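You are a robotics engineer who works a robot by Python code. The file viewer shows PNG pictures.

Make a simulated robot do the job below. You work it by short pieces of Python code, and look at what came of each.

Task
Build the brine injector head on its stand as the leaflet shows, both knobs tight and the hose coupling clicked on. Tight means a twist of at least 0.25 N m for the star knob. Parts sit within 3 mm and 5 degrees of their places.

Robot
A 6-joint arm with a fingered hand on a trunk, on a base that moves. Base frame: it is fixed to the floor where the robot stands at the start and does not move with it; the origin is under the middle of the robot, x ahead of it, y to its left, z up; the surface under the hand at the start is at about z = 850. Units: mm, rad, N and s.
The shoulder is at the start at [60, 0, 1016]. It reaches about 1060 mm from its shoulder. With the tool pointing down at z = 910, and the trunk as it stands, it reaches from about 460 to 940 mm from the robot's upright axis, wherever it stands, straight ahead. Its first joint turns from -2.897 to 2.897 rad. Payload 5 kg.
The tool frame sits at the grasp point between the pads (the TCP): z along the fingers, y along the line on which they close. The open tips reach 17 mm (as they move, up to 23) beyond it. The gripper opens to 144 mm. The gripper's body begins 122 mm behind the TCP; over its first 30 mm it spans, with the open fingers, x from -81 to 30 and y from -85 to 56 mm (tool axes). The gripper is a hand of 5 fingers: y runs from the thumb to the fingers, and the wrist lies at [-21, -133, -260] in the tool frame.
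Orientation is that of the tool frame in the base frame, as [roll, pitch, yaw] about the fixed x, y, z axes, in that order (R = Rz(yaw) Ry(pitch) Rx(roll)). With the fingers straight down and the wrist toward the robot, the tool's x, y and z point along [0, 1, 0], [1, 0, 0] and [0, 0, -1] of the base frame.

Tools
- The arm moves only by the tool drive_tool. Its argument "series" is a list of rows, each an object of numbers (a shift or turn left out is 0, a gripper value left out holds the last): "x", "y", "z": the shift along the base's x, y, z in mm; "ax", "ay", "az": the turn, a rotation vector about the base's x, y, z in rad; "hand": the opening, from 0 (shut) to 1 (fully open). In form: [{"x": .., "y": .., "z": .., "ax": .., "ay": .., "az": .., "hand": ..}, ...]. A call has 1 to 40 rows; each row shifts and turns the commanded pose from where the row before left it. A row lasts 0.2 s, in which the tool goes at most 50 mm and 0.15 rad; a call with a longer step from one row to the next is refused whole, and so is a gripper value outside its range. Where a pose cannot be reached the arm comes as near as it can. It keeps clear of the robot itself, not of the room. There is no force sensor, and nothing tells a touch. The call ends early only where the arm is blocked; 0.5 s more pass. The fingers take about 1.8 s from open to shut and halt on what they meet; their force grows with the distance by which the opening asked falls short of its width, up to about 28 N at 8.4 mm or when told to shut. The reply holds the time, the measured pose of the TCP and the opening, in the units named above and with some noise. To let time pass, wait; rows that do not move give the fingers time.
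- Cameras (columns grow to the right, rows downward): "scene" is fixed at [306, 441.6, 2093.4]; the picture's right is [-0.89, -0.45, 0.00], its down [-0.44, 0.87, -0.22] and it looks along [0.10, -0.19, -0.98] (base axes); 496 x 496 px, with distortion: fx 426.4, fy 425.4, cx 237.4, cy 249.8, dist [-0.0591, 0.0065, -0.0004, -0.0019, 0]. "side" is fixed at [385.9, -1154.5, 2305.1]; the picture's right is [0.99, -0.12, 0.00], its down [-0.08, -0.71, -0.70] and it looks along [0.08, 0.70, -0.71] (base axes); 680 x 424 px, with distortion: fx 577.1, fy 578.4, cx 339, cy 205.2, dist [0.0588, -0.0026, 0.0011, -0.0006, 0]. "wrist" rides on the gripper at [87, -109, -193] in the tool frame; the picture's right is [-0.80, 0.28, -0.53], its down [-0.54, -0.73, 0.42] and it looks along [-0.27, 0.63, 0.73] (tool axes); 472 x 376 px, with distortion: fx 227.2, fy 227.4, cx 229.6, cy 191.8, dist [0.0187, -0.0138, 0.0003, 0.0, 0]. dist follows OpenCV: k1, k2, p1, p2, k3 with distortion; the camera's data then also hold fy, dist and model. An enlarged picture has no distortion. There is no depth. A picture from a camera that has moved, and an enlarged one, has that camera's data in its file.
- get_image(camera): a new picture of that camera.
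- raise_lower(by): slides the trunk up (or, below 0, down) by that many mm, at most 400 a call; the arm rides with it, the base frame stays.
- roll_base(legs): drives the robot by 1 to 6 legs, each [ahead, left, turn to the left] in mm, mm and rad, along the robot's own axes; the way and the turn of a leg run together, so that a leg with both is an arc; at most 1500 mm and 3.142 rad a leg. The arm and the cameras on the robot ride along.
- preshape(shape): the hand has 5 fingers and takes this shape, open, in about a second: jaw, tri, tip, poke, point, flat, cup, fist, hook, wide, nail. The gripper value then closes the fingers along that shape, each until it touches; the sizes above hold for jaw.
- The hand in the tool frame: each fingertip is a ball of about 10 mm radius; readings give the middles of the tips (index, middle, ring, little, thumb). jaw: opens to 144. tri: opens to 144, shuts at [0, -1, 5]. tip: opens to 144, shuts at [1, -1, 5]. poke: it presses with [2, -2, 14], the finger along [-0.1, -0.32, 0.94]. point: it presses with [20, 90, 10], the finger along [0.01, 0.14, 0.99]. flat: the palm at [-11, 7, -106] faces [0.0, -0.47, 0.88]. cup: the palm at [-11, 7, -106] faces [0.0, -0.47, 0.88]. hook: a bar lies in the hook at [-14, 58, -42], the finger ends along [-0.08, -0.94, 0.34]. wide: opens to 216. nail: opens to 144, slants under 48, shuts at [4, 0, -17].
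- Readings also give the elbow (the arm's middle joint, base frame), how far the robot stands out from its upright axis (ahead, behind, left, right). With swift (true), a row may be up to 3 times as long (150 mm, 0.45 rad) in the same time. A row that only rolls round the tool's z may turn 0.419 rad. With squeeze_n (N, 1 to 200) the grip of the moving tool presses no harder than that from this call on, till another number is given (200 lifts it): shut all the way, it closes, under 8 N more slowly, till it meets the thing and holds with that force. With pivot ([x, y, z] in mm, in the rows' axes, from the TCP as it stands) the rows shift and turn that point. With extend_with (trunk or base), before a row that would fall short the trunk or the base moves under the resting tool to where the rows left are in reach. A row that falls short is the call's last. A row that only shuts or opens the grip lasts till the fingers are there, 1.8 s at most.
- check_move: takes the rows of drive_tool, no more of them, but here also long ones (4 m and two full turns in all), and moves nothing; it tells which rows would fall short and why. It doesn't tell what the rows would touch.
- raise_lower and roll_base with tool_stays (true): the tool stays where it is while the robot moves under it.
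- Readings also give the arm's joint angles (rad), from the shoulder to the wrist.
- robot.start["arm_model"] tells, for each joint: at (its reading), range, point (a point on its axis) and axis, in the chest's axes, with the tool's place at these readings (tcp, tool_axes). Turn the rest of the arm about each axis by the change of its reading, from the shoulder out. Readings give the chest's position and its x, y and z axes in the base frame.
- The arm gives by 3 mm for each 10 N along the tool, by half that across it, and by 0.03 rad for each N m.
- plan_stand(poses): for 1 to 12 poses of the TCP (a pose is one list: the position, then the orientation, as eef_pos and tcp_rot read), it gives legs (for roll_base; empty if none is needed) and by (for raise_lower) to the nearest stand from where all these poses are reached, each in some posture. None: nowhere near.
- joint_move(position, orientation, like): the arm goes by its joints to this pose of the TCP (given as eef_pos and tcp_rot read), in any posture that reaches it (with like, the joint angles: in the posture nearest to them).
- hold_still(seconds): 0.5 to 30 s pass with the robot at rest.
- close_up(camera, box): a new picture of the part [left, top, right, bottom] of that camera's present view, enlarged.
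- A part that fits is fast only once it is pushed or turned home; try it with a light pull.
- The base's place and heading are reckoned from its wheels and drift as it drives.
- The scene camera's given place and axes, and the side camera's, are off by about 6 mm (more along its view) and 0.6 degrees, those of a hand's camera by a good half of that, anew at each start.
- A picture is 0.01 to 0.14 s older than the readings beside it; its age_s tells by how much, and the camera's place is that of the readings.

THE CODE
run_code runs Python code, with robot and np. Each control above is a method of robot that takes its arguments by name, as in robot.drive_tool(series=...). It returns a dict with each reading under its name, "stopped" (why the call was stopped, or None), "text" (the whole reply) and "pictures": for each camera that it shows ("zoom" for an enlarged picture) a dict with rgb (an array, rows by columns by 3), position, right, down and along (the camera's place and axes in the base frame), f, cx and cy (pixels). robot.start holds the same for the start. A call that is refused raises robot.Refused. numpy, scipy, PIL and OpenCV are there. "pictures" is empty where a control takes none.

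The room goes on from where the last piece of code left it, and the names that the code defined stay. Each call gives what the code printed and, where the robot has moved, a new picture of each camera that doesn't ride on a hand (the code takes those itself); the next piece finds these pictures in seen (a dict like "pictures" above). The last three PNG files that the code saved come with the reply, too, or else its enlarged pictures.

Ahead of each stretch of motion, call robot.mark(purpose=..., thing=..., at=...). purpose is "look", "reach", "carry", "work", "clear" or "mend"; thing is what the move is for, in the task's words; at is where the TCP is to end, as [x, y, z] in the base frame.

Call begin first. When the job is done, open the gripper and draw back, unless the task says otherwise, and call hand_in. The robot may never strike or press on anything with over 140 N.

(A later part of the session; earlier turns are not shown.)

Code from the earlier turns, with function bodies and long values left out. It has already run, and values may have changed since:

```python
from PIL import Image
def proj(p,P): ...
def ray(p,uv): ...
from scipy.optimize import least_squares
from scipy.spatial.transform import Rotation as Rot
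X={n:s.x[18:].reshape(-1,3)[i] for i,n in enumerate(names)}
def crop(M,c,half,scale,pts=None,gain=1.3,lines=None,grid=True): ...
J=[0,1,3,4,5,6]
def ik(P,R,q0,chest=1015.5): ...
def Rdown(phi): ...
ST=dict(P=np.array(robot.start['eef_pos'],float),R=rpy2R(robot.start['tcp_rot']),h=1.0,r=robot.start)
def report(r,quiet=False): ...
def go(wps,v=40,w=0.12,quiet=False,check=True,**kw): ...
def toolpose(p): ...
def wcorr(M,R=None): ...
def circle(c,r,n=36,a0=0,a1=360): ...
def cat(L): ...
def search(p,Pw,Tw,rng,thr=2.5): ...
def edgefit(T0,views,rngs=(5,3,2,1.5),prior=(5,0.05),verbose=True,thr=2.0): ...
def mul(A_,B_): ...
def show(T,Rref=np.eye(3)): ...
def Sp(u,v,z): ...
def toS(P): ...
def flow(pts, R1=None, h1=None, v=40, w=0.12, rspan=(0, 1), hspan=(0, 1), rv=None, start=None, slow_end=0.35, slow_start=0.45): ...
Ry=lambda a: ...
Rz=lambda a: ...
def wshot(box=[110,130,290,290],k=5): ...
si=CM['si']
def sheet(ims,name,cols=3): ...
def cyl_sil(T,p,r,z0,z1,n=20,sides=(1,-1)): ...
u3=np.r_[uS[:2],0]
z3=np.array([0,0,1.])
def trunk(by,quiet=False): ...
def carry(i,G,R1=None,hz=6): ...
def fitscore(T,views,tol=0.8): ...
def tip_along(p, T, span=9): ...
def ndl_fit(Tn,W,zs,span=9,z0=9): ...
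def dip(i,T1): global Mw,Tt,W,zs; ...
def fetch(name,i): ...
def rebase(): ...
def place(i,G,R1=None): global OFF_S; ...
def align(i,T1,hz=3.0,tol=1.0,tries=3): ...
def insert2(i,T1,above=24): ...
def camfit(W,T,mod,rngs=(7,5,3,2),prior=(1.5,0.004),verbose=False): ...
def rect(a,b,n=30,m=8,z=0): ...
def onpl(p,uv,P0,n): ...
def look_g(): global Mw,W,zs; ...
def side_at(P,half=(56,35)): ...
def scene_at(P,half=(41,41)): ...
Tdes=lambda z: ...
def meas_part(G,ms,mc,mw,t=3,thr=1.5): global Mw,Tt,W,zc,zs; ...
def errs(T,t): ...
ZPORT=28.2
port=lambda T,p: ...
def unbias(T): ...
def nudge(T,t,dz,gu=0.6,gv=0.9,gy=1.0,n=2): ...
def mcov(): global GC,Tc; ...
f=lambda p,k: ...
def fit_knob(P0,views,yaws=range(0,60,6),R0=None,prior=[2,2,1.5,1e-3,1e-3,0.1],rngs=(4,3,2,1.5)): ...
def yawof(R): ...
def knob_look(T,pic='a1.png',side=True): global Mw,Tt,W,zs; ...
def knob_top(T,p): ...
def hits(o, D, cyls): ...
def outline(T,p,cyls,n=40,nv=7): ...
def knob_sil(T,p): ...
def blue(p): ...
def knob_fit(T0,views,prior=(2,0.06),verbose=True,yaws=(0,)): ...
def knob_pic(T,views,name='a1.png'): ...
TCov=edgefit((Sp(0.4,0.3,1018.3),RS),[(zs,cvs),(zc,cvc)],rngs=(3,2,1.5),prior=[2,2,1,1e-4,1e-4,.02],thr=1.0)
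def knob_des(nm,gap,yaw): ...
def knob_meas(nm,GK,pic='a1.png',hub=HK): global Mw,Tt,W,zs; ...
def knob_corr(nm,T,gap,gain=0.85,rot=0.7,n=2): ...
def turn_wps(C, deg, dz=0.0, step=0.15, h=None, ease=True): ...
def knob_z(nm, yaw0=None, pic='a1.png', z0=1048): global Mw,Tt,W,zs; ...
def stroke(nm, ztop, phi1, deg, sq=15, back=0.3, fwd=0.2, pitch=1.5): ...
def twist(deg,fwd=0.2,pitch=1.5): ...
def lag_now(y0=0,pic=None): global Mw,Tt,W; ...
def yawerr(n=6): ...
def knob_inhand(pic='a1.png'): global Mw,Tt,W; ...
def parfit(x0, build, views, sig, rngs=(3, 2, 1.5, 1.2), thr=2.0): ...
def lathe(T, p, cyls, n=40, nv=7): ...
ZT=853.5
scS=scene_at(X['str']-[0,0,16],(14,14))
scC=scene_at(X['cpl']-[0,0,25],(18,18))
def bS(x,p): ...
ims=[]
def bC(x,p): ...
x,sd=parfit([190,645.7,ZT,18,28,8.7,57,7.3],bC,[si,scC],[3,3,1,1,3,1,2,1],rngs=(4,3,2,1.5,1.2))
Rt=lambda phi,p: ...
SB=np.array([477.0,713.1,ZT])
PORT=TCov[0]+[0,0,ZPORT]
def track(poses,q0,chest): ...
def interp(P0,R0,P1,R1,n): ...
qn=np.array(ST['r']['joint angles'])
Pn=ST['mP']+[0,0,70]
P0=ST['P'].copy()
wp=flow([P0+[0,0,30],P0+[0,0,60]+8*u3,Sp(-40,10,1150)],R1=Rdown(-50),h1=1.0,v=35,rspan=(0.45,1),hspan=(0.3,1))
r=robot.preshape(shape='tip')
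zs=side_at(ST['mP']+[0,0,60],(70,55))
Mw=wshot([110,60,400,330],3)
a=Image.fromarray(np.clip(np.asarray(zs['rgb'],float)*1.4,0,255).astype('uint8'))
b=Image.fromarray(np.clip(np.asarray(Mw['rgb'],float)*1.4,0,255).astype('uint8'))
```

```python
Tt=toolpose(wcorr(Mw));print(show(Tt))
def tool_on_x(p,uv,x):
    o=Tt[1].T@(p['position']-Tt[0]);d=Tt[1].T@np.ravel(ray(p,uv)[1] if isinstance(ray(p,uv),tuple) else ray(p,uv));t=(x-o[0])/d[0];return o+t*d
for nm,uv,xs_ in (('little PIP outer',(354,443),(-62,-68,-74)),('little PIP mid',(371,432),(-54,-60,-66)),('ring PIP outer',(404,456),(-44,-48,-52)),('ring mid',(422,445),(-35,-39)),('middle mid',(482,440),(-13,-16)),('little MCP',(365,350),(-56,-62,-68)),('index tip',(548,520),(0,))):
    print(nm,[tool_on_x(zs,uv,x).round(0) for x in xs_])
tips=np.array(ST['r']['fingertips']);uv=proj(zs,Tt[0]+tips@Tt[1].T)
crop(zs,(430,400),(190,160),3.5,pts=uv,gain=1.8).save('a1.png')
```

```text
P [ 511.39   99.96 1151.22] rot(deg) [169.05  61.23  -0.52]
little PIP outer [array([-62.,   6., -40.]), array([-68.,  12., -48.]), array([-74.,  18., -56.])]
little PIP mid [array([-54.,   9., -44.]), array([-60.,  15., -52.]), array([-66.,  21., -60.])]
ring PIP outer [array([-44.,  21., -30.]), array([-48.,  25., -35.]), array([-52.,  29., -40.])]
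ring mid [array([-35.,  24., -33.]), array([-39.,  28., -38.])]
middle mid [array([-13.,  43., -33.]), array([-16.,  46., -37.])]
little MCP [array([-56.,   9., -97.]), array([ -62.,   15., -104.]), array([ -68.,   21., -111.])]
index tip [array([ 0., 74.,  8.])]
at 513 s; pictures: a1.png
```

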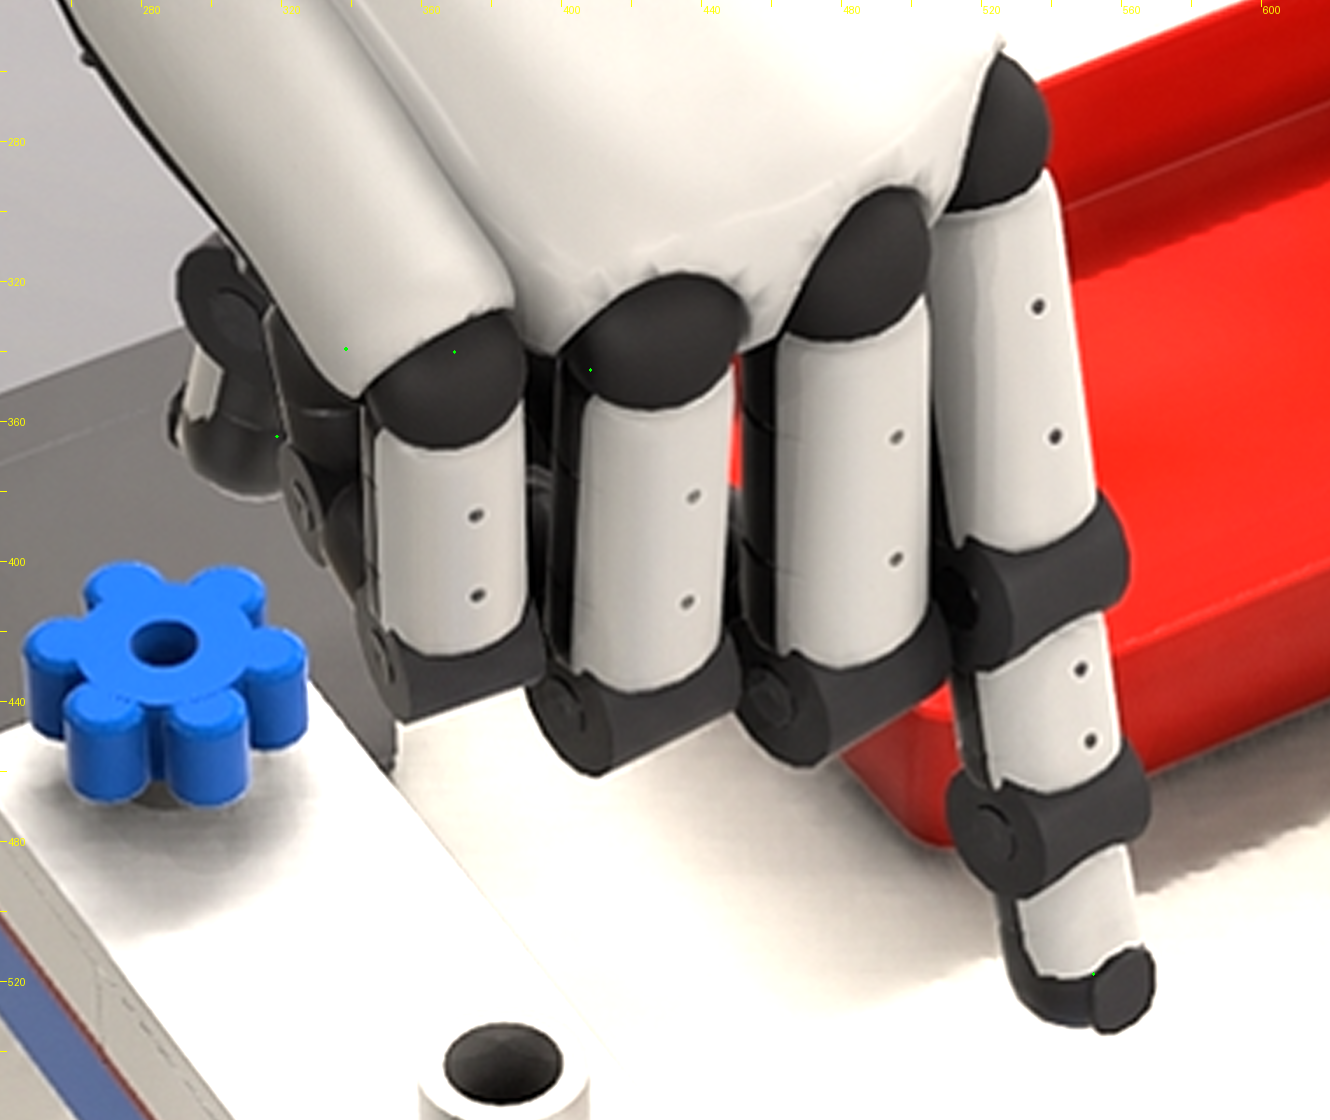

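```python
BALL=np.array([0.3,-1.0,5.0])
PH=60.0
def tcp_for(Pball,R): return Pball-R@BALL
R1=Rt(PH,-35);Pg=tcp_for(SB+[0,0,20],R1);Ph=Pg-38*R1[:,2]
OFF=np.array([1.0,-1.0,0.0])
robot.mark(purpose='reach',thing='strainer',at=Pg.tolist())
wp=flow([Sp(150,70,1135),Sp(370,200,1040),Ph-60*R1[:,2]-OFF,Ph-OFF],R1=R1,h1=0.25,v=42,rspan=(0,0.88),hspan=(0.2,0.85))
go(wp)
def yellow(p):
    a=np.asarray(p['rgb'],'float32');b=np.clip((a[...,0]-a[...,2])*1.2,0,200);N={k:v for k,v in p.items() if not k.startswith('_')};N['rgb']=np.dstack([b,b,b]);return N
STR=[(12.1,0,8.6),(7.8,8.6,29.5)]
def str_mod(T,p):
    Pm,Tm,vis=lathe(T,p,STR);Pt,Tt_=circle((0,0,32.6),6.1,20);o=T[1].T@(p['position']-T[0])
    if o[2]>32.6: return np.vstack([Pm[vis],Pt]),np.vstack([Tm[vis],Tt_])
    m=~hits(o,Pt-o,[(0,0,r-0.3,z0,z1) for r,z0,z1 in STR]);return np.vstack([Pm[vis],Pt[m]]),np.vstack([Tm[vis],Tt_[m]])
def pics(T,views,mod,name='a1.png',half=45,zc=15,extra=None,size=620):
    ims=[]
    for p in views:
        k=p['f']/np.linalg.norm(T[0]-p['position']);Pm,_=mod(T,p);Pw=T[0]+Pm@T[1].T
        if extra is not None: Pw=np.vstack([Pw,extra])
        ims.append(crop(p,proj(p,T[0]+zc*T[1][:,2])[0],int(half*k),size/(2*int(half*k)),pts=proj(p,Pw),gain=1.4))
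    sheet(ims,name)
Ts=(SB.copy(),np.eye(3))
Mw=wshot([130,130,290,290],5);W=wcorr(Mw);Tt=toolpose(W);zc=scene_at(SB+[0,0,25],(28,28));zs=side_at(SB+[0,0,25],(20,20))
tipsW=Tt[0]+np.array(ST['r']['fingertips'])[[0,4]]@Tt[1].T
pics(Ts,[W,zc,zs],str_mod,half=60,extra=tipsW)
```

```text
check: every row is in reach
fingertips at the last pose, as now bent (base frame): [[534.0, 770.0, 905.0], [537.0, 673.0, 956.0], [557.0, 656.0, 954.0], [572.0, 645.0, 952.0], [455.0, 631.0, 907.0]]
t 518.1 stopped None P [499.  700.7 909.3] err [ 0.93 -1.81  0.75] rot err mrad [-1.77  1.18 -3.51] w 33.9
  tips [[0.2, 27.3, 5.6], [-12.2, -4.9, -67.2], [-35.3, -9.3, -79.0], [-52.5, -12.4, -88.5], [-0.5, -29.0, 4.0]] q [-0.768, 0.946, 0.0, 0.873, 0.565, 1.084, -0.754] chest [1.0, 2.4, 1000.3]
at 518 s; pictures: scene, side, a1.png
```

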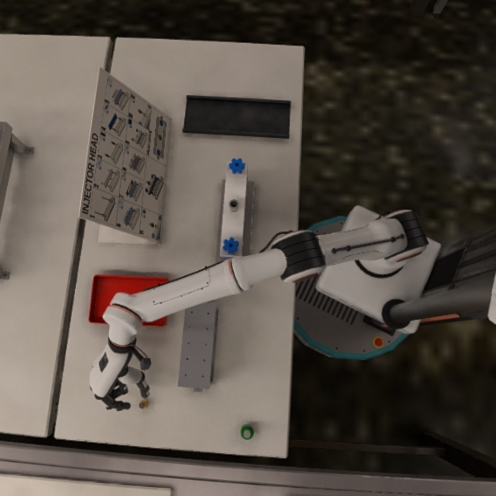

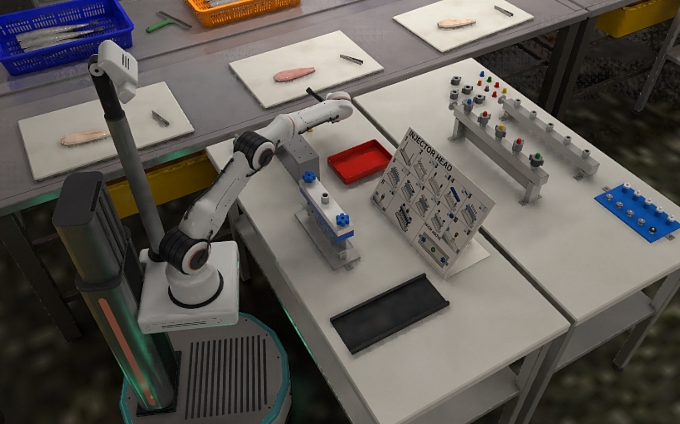

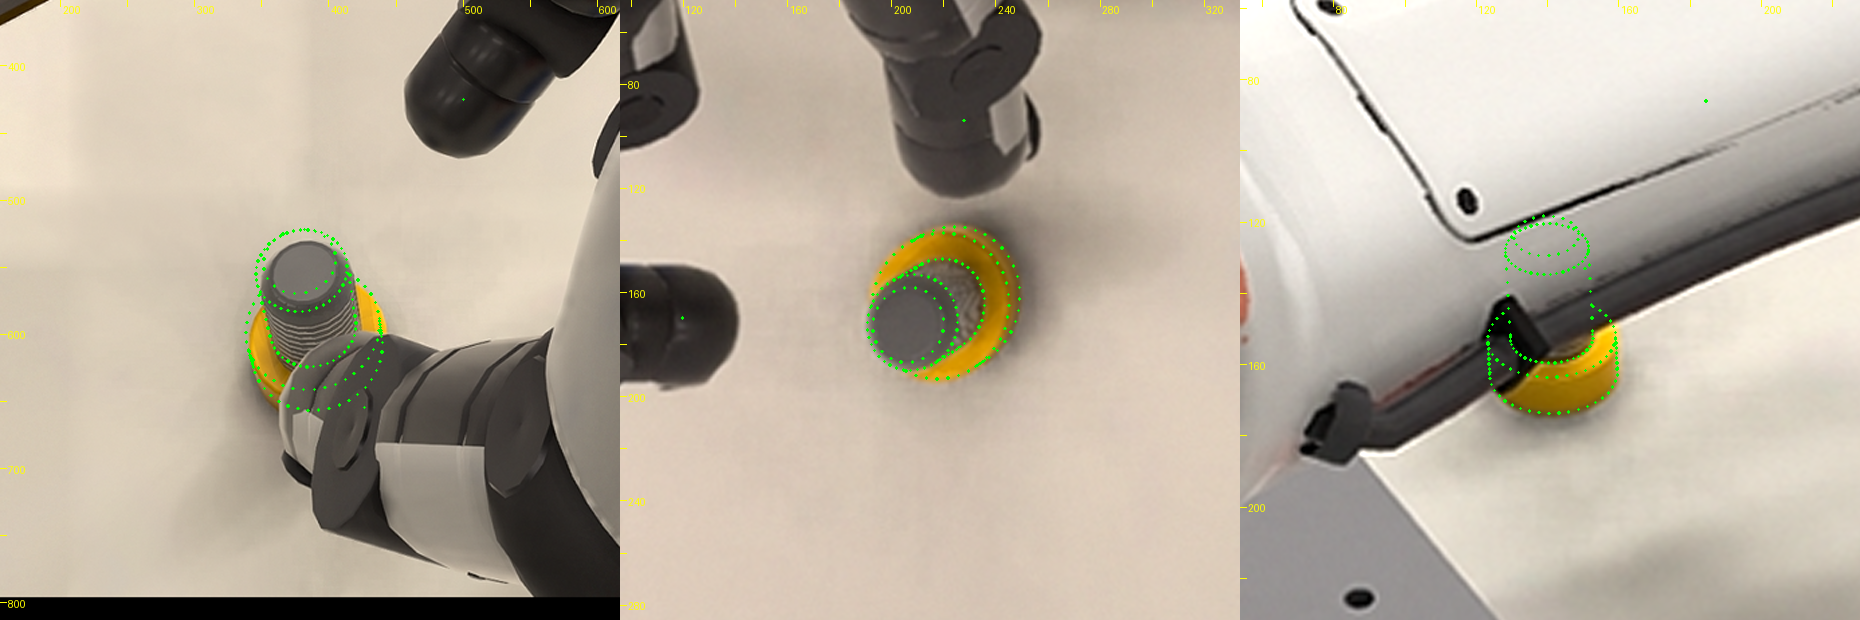

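```python
def shiftcam(W,d):
    N=dict(W);N['position']=W['position']+d;return N
Tw=edgefit(Ts,[(W,str_mod)],rngs=(12,8,5,3,2),prior=[4,4,0.01,1e-4,1e-4,1e-4],thr=3);print('wrist, on the table',(Tw[0]-SB).round(2),fitscore(Tw,[(W,str_mod)])[0].mean())
Tw2=edgefit(Tw,[(W,str_mod)],rngs=(3,2),prior=[4,4,4,1e-4,1e-4,1e-4],thr=3);print('wrist, free',(Tw2[0]-SB).round(2))
Tc=edgefit(Ts,[(zc,str_mod)],rngs=(3,2),prior=[4,4,0.01,1e-4,1e-4,1e-4],thr=3);print('scene',(Tc[0]-SB).round(2))
# fingertip balls: in the wrist view and the scene view
tips=np.array(ST['r']['fingertips'])[[0,4]]
def ball_mod(rad,a0,a1,axis):
    def m(T,p):
        v=T[0]-p['position'];v/=np.linalg.norm(v);e1=axis-v*(axis@v);e1/=np.linalg.norm(e1);e2=np.cross(v,e1);a=np.radians(np.linspace(a0,a1,24))
        return rad*(np.outer(np.cos(a),e1)+np.outer(np.sin(a),e2)),np.outer(-np.sin(a),e1)+np.outer(np.cos(a),e2)
    return m
ims=[]
for p in (W,zc):
    c=tipsW[0];k=p['f']/np.linalg.norm(c-p['position']);pts=[]
    for c in tipsW:
        Pm,_=ball_mod(10,-180,180,Tt[1][:,2])((c,np.eye(3)),p);pts.append(proj(p,c+Pm))
    pts.append(proj(p,Tw[0]+str_mod(Tw,p)[0]) if p is W else proj(p,Tc[0]+str_mod(Tc,p)[0]))
    ims.append(crop(p,proj(p,tipsW.mean(0)+12*Tt[1][:,2])[0],int(52*k),900/(2*int(52*k)),pts=np.vstack(pts),gain=1.7))
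sheet(ims,'a1.png')
```

```text
edgefit n [(120, 161)] med 0.75 d [ 0.22 -2.55  0.    0.    0.    0.  ] sd [0.03 0.05 0.01 0.1  0.1  0.1 ]
wrist, on the table [ 0.22 -2.55  0.  ] 0.422360248447205
edgefit n [(117, 161)] med 0.32 d [ 0.23 -3.09  5.51  0.01 -0.   -0.  ] sd [0.02 0.23 0.43 0.1  0.1  0.1 ]
wrist, free [ 0.45 -5.63  5.51]
edgefit n [(156, 166)] med 0.35 d [ 0.06 -0.13  0.   -0.    0.    0.  ] sd [0.04 0.04 0.01 0.1  0.1  0.1 ]
scene [ 0.06 -0.13  0.  ]
at 518 s; pictures: a1.png
```

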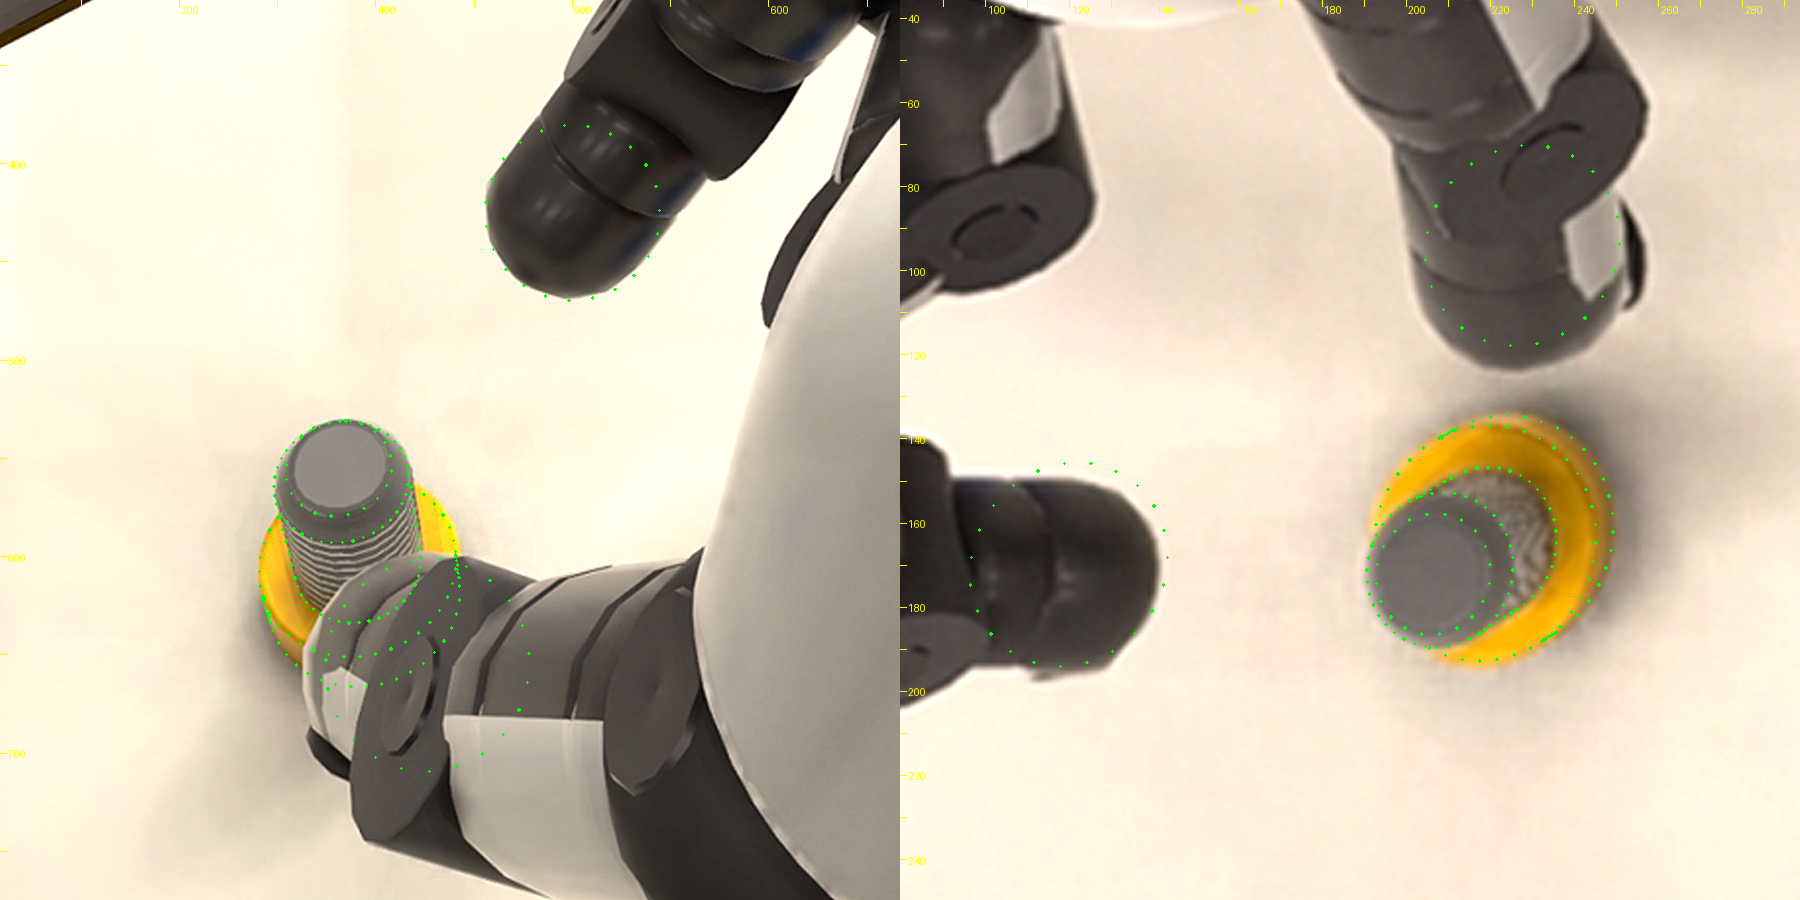

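```python
BALL=np.array([0.3,-0.5,5.0])
Pg=tcp_for(SB+[0,0,20],R1);true=Tt[0]+[-0.2,2.1,0.7]
print('move',(Pg-true).round(1))
go([dict(P=ST['P']+Pg-true)],v=13)
def look_str(T0,box=[150,160,280,280],side=False,half=45,prior=[4,4,0.01,1e-4,1e-4,1e-4]):
    global Mw,W,Tt,zc,zs,tipsW
    Mw=wshot(box,6);W=wcorr(Mw);Tt=toolpose(W);zc=scene_at(T0[0]+10*T0[1][:,2],(25,25))
    tipsW=Tt[0]+np.array(ST['r']['fingertips'])[[0,4]]@Tt[1].T
    Tw=edgefit(T0,[(W,str_mod)],rngs=(16,10,6,3,2),prior=prior,thr=3,verbose=False);Tc=edgefit(T0,[(zc,str_mod)],rngs=(5,3,2),prior=prior,thr=3,verbose=False)
    print('wrist',(Tw[0]-T0[0]).round(2),fitscore(Tw,[(W,str_mod)])[0].mean().round(2),'scene',(Tc[0]-T0[0]).round(2),fitscore(Tc,[(zc,str_mod)])[0].mean().round(2))
    ims=[]
    for p,T in ((W,Tw),(zc,Tc)):
        c=Tt[0]+Tt[1]@BALL;k=p['f']/np.linalg.norm(c-p['position']);pts=[]
        for t in tipsW:
            Pm,_=ball_mod(10,-180,180,Tt[1][:,2])((t,np.eye(3)),p);pts.append(proj(p,t+Pm))
        pts.append(proj(p,T[0]+str_mod(T,p)[0]@T[1].T))
        ims.append(crop(p,proj(p,c)[0],int(half*k),850/(2*int(half*k)),pts=np.vstack(pts),gain=1.4))
    sheet(ims,'a1.png');return Tw,Tc
Tw,Tc=look_str(Ts)
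print('mesh point in hand',(Tt[1].T@(Tw[0]+[0,0,20]-Tt[0])).round(1))
```

```text
move [-18.   10.  -33.2]
check: every row is in reach
fingertips at the last pose, as now bent (base frame): [[490.0, 737.0, 871.0], [519.0, 683.0, 924.0], [539.0, 666.0, 921.0], [554.0, 654.0, 918.0], [463.0, 688.0, 873.0]]
t 519.7 stopped None P [478.8 711.1 875.7] err [-1.25 -1.41  0.37] rot err mrad [-1.97  2.46 -3.93] w 33.9
  tips [[0.2, 27.3, 5.6], [-12.2, -4.9, -67.2], [-35.3, -9.3, -79.0], [-52.5, -12.4, -88.5], [-0.5, -29.0, 4.0]] q [-0.801, 0.949, 0.0, 0.948, 0.637, 0.995, -0.782] chest [0.9, 2.5, 1000.3]
wrist [ 0.54 -1.92  0.  ] 0.51 scene [ 0.05 -0.02  0.  ] 0.77
mesh point in hand [-1.4 -1.3  2.6]
at 520 s; pictures: scene, side, a1.png
```

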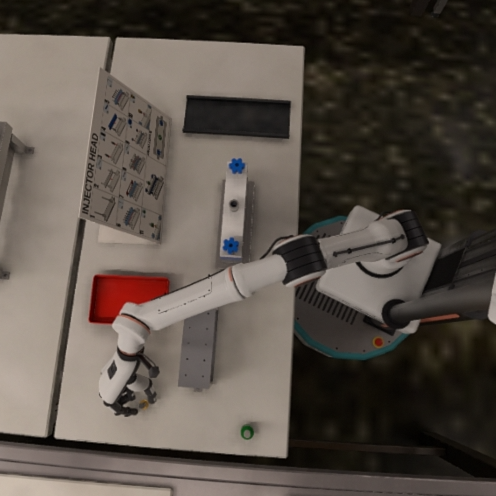

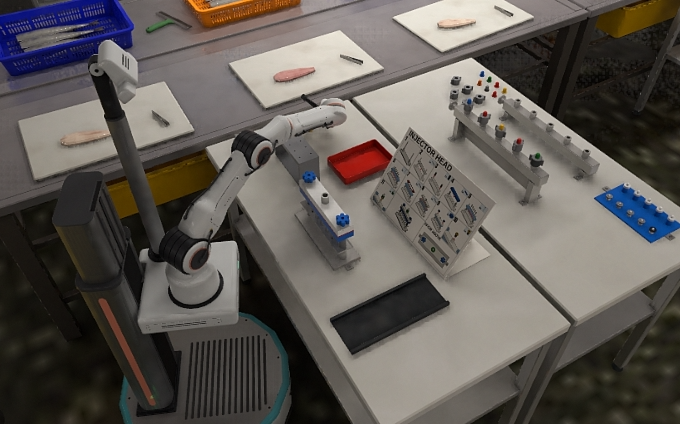

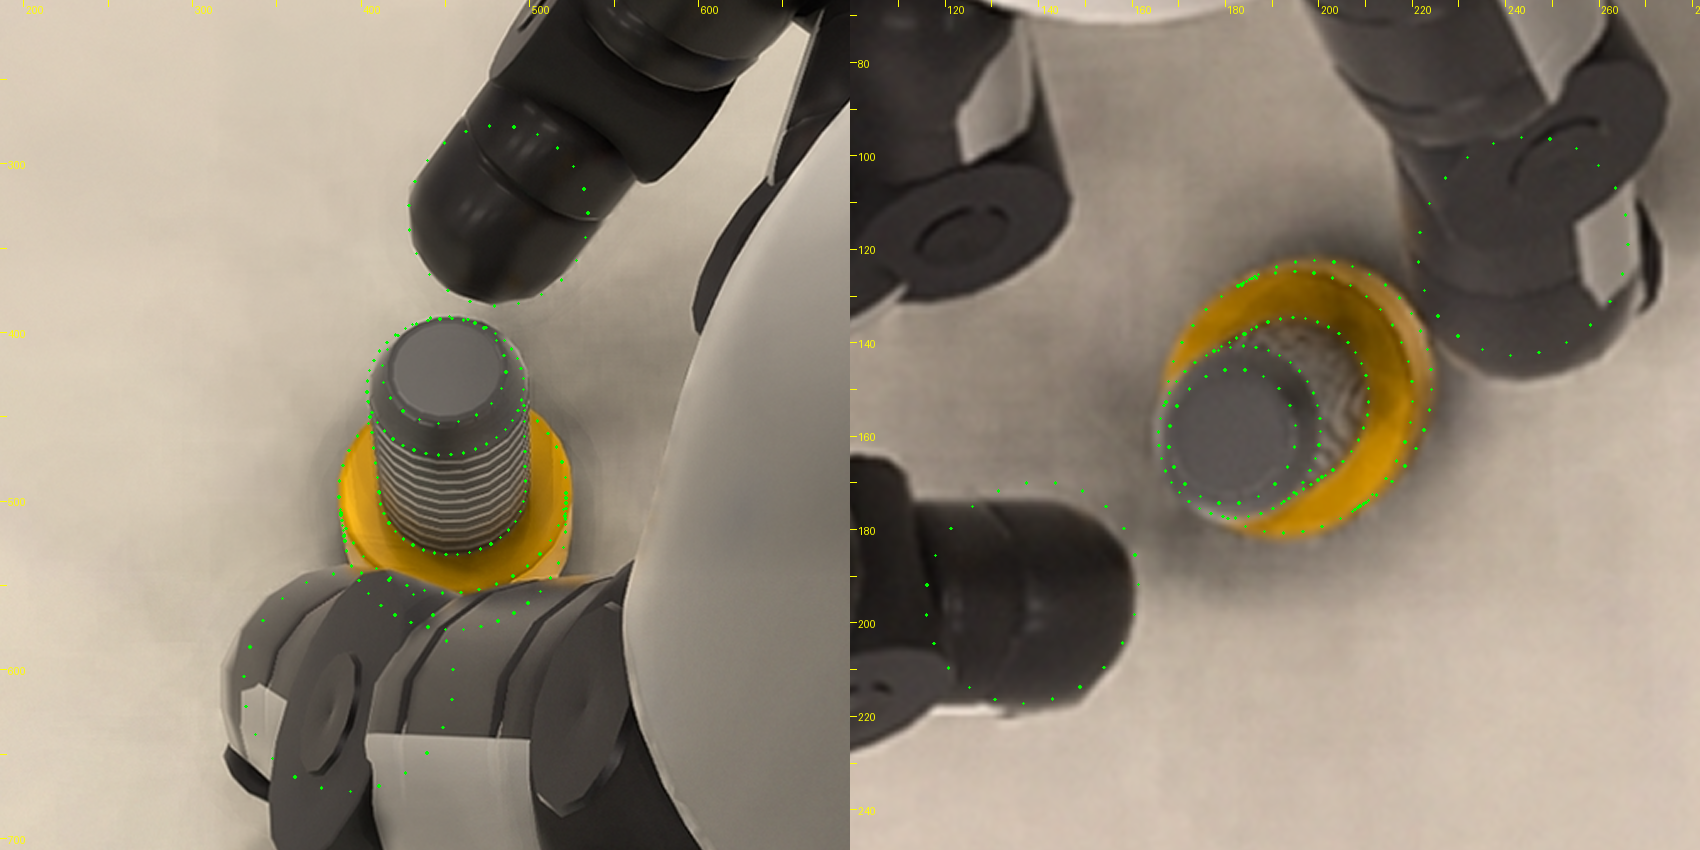

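```python
xh=np.array([np.cos(np.radians(PH+90)),np.sin(np.radians(PH+90)),0]);yh=np.array([np.cos(np.radians(PH)),np.sin(np.radians(PH)),0])
go([dict(P=ST['P']-1.8*xh+[0,0,0.3],n=1),dict(h=0,n=1)],squeeze_n=6)
Tw,Tc=look_str(Ts,prior=[4,4,0.3,.05,.05,1e-4])
print('mesh point in hand',(Tt[1].T@(Tw[0]+20*Tw[1][:,2]-Tt[0])).round(1),'axis',Tw[1][:,2].round(3),Tc[1][:,2].round(3))
```

```text
check: every row is in reach
fingertips at the last pose, as now bent (base frame): [[492.0, 736.0, 871.0], [521.0, 682.0, 924.0], [540.0, 665.0, 921.0], [556.0, 654.0, 919.0], [465.0, 687.0, 873.0]]
t 521.2 stopped None P [480.6 709.4 877. ] err [-1.01 -2.21  1.37] rot err mrad [-2.77 -0.55 -3.51] w 12.3
  tips [[1.2, 14.3, 5.1], [-11.2, -6.6, -69.9], [-35.1, -10.2, -82.2], [-50.3, -12.1, -89.8], [0.2, -19.3, 3.9]] q [-0.798, 0.949, 0.0, 0.948, 0.637, 0.997, -0.785] chest [0.9, 2.5, 1000.3]
wrist [ 0.83 -0.33 -0.13] 0.37 scene [-0.88 -1.72  0.11] 0.6
mesh point in hand [1.1 1.2 4.3] axis [-0.    0.01  1.  ] [-0.01 -0.01  1.  ]
at 521 s; pictures: scene, side, a1.png
```

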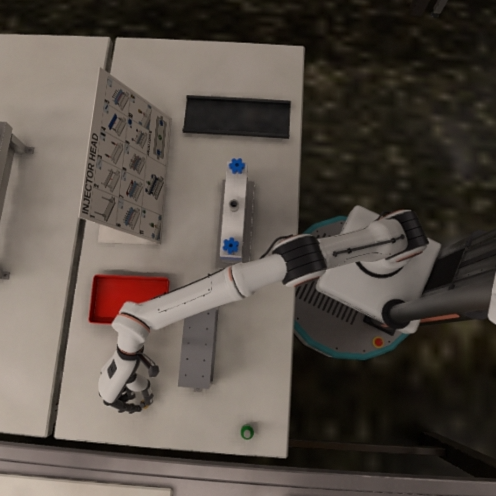

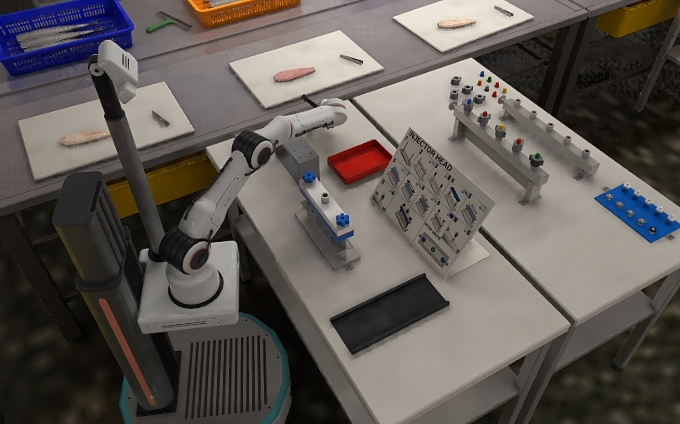

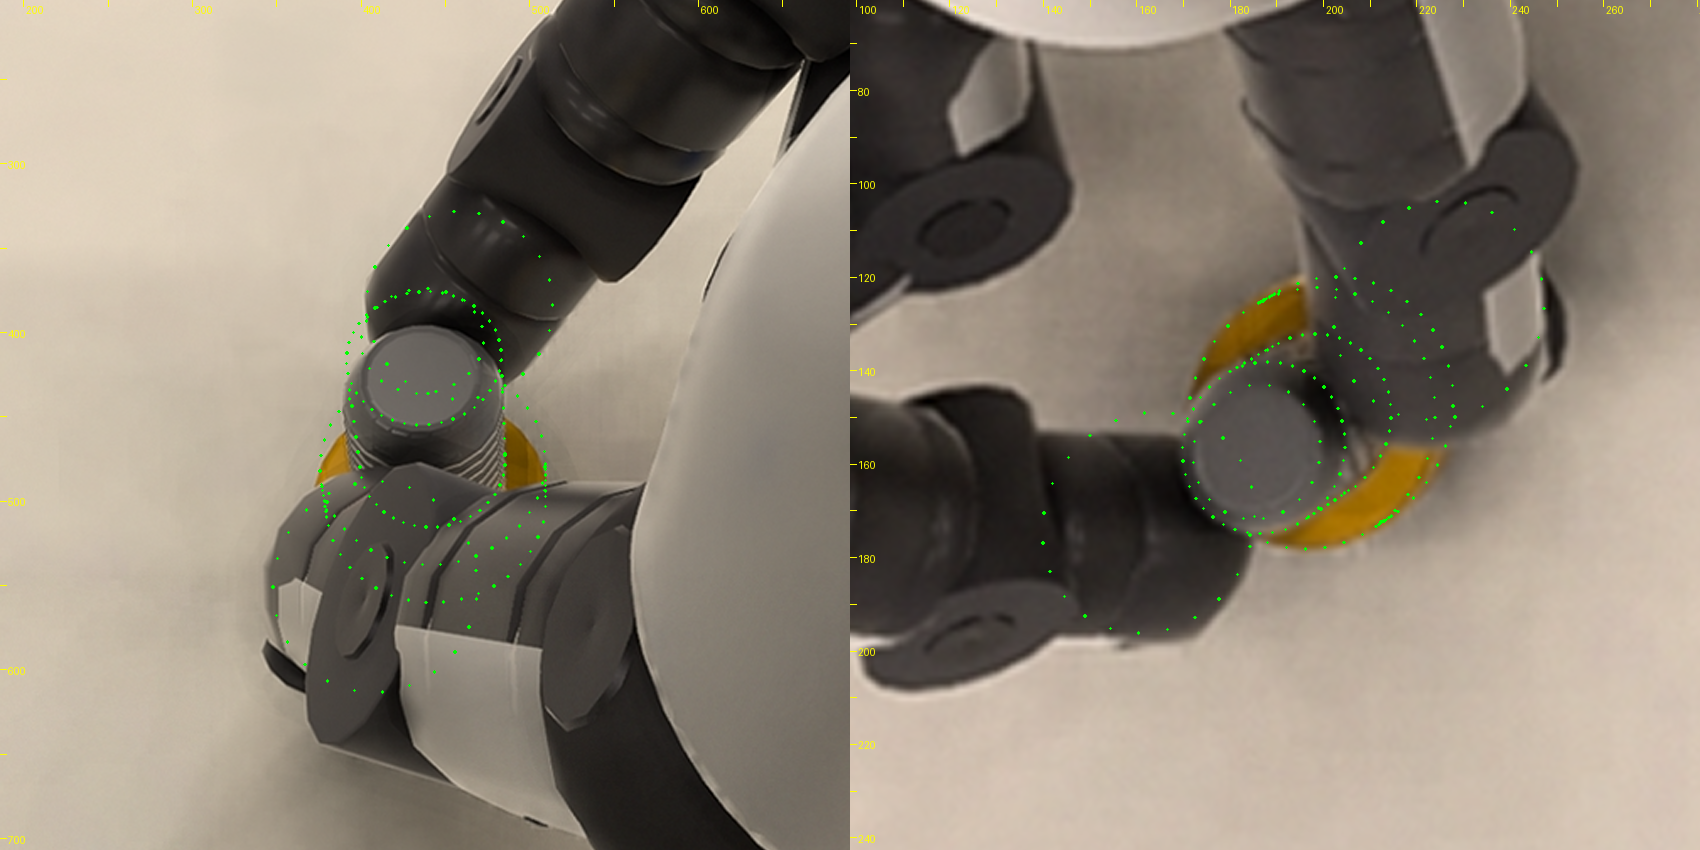

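```python
Tt0=Tt
Gs=(np.array([0.6,-2.6,4.5])-20*(Tt[1].T@z3),Tt[1].T@np.eye(3))   # first guess of the strainer in the hand
BALL=np.array([0.6,-2.5,4.5])
B0=ST['P']+ST['R']@BALL
R2=Rt(PH,55)
robot.mark(purpose='carry',thing='strainer, laid on its side to be turned over',at=(B0-[0,0,7]-R2@BALL).tolist())
wp=[dict(P=ST['P']+[0,0,5],n=1)]
ps=[-35,-33,-27,-19.5,-12,-4.5,3,10.5,18,25.5,33,40.5,47.5,52.5,55];hs=[5,10,13,14,14,14,14,14,14,13,12,10,7,4,2]
for p_,h_ in list(zip(ps,hs))[1:]:
    R=Rt(PH,p_);wp.append(dict(P=B0+[0,0,h_]-R@BALL,R=R,n=1))
go(wp)
Mw=wshot([150,160,280,280],6);W=wcorr(Mw);Tt=toolpose(W);Tp=mul(Tt,Gs)
zc=scene_at(Tp[0]+15*Tp[1][:,2],(25,25));zs=side_at(Tp[0]+15*Tp[1][:,2],(18,18))
print(Tp[0],Tp[1][:,2]);pics(Tp,[W,zc,zs],str_mod,half=45)
```

```text
check: every row is in reach
fingertips at the last pose, as now bent (base frame): [[487.0, 724.0, 874.0], [429.0, 734.0, 928.0], [430.0, 729.0, 954.0], [431.0, 726.0, 972.0], [469.0, 696.0, 876.0]]
t 525.3 stopped None P [475.5 714.8 878.5] err [-0.55 -0.02  1.14] rot err mrad [ 4.26  3.23 -1.06] w 9.7
  tips [[1.2, 14.3, 5.1], [-12.8, -2.2, -82.8], [-35.0, -6.4, -93.3], [-53.1, -7.0, -100.1], [1.5, -18.8, 4.4]] q [-1.325, 1.009, 0.0, 0.922, -1.546, 1.178, 0.227] chest [-0.1, 2.9, 999.6]
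[493.58 700.74 875.56] [-0.87  0.5  -0.  ]
at 525 s; pictures: scene, side, a1.png
```

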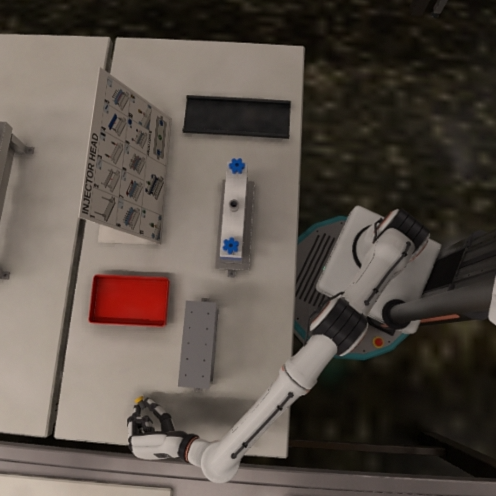

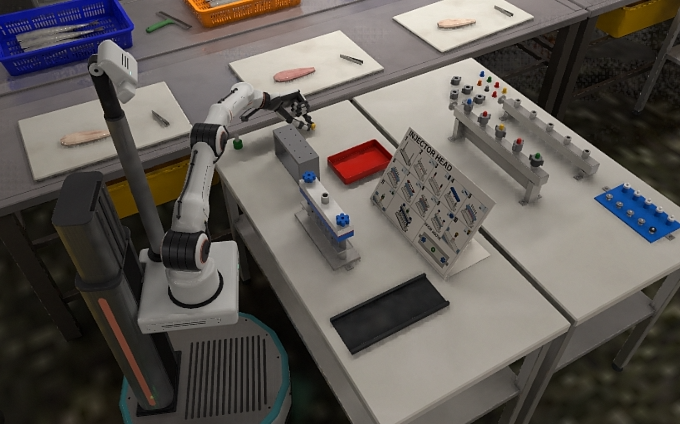

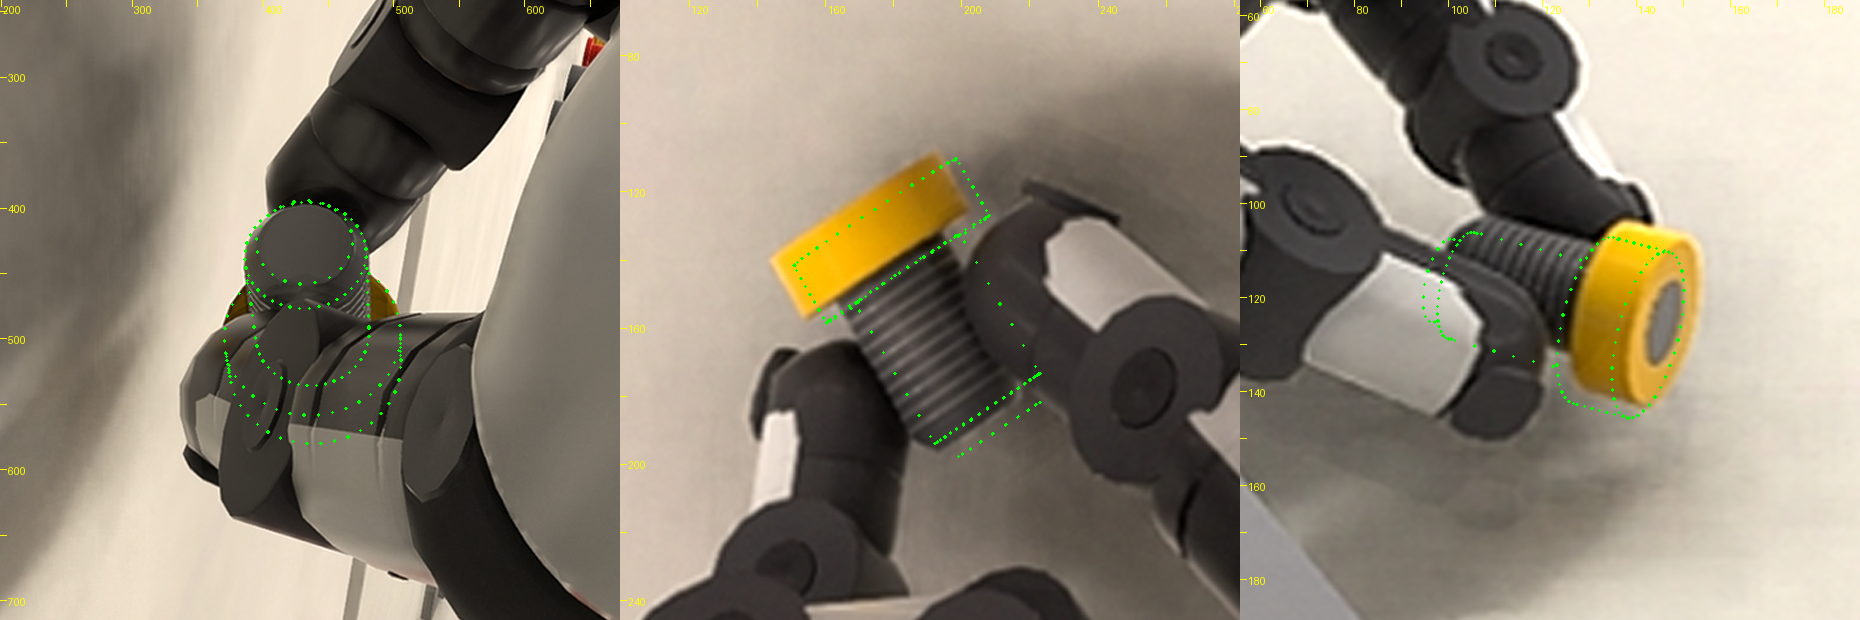

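```python
def str_mod(T,p):
    Pm,Tm,vis=lathe(T,p,STR);Pt,Tt_=circle((0,0,32.6),5.8,20);o=T[1].T@(p['position']-T[0]);L=[(Pm[vis],Tm[vis])]
    if o[2]>32.6: L.append((Pt,Tt_))
    else:
        m=~hits(o,Pt-o,[(0,0,r-0.3,z0,z1) for r,z0,z1 in STR]);L.append((Pt[m],Tt_[m]))
    if o[2]<0: L.append(circle((0,0,0),6.0,20))
    return cat(L)
def best_fit(starts,views,prior,rngs=(4,3,2,1.5),thr=2.5):
    best=None
    for T0 in starts:
        T=edgefit(T0,views,rngs=rngs,prior=prior,thr=thr,verbose=False);s=[x.mean() for x in fitscore(T,views,0.7)]
        if best is None or sum(s)>best[0]: best=(sum(s),T,s)
    return best[1],np.round(best[2],2)
Tl,s=best_fit([(Tp[0]+np.array(d),Tp[1]) for d in ([2.5,1,0],[2,2,1],[3,0,2],[2,1,-1])],[(zc,str_mod),(zs,str_mod)],[3,3,3,.06,.06,.06])
print(s,Tl[0].round(2),Tl[1][:,2].round(3),'vs hand',(Tl[0]-Tp[0]).round(1))
low=min((Tl[0]+z*Tl[1][:,2])[2]-r*np.sqrt(1-Tl[1][2,2]**2) for r,z in ((12.1,0),(12.1,8.6),(7.8,29.5)));print('lowest over the table',low-ZT)
pics(Tl,[zc,zs],str_mod,half=35,size=800)
```

```text
[0.68 0.8 ] [496.   700.69 877.95] [-0.86  0.51  0.  ] vs hand [ 2.4 -0.   2.4]
lowest over the table 12.347990091938073
at 525 s; pictures: a1.png
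```

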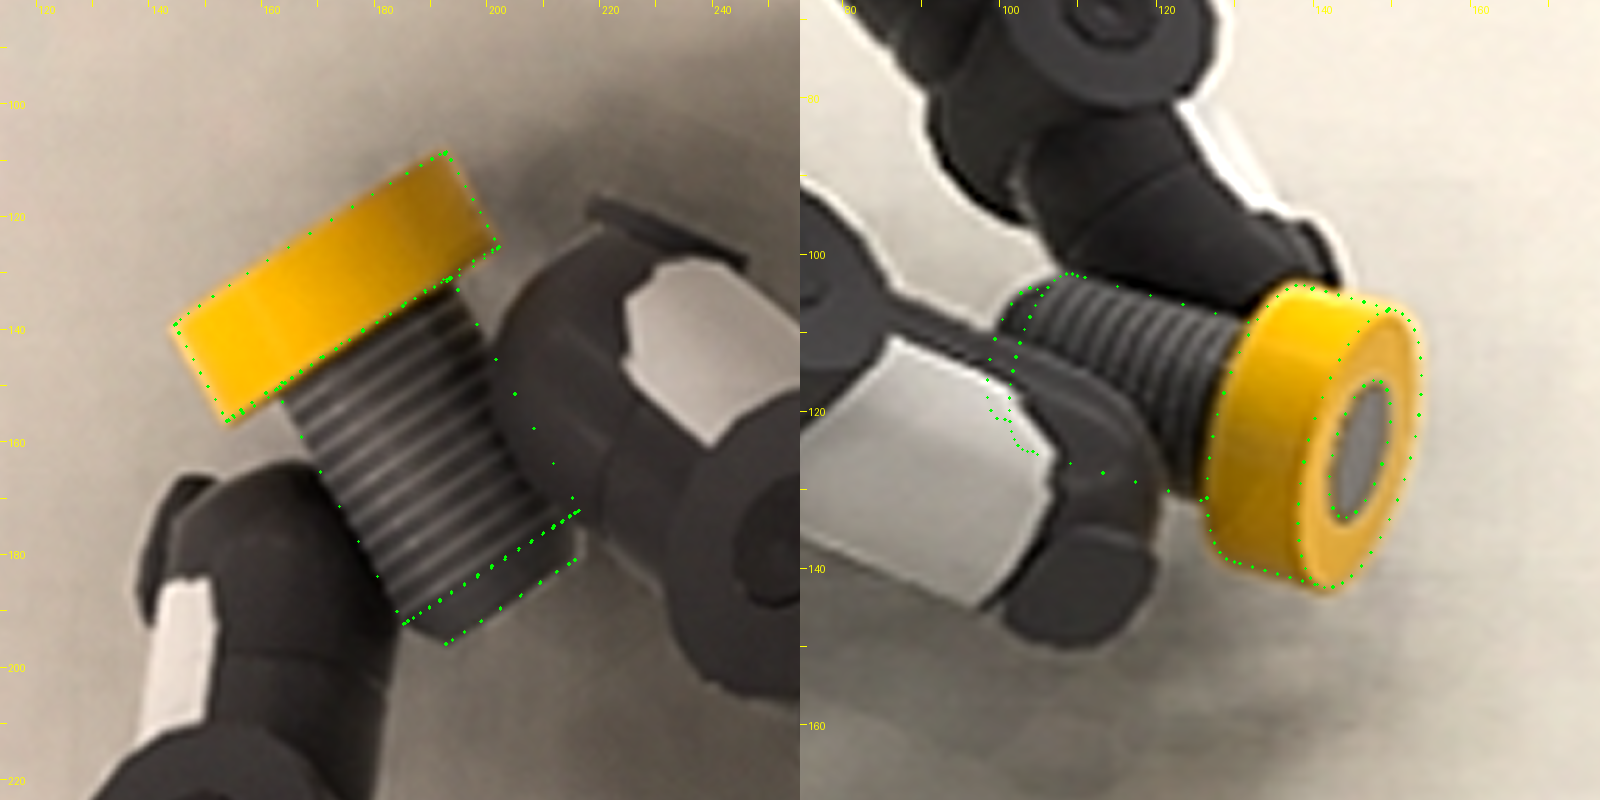

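```python
trunk(-12.2)
T1=(Tl[0]-[0,0,12.2],Tl[1])
zc=scene_at(T1[0]+15*T1[1][:,2],(25,25));zs=side_at(T1[0]+15*T1[1][:,2],(18,18))
Tl,s=best_fit([T1],[(zc,str_mod),(zs,str_mod)],[3,3,3,.06,.06,.06])
low=min((Tl[0]+z*Tl[1][:,2])[2]-r*np.sqrt(1-Tl[1][2,2]**2) for r,z in ((12.1,0),(12.1,8.6),(7.8,29.5)));print(s,Tl[0].round(1),Tl[1][:,2].round(3),'lowest over the table',low-ZT)
pics(Tl,[zc,zs],str_mod,half=35,size=700)
```

```text
t 526.2 stopped None P [475.9 713.3 866.7] err [-0.15 -1.52  1.54] rot err mrad [ 4.74 -0.52  1.22] w 9.7
  tips [[1.2, 14.3, 5.1], [-12.8, -2.2, -82.8], [-35.0, -6.4, -93.3], [-53.1, -7.0, -100.1], [1.4, -17.4, 4.7]] q [-1.325, 1.007, 0.0, 0.925, -1.548, 1.178, 0.227] chest [1.0, 2.2, 986.6]
[0.6  0.73] [495.5 701.2 865. ] [-0.86  0.51 -0.01] lowest over the table -0.5966862742100147
at 526 s; pictures: scene, side, a1.png
```

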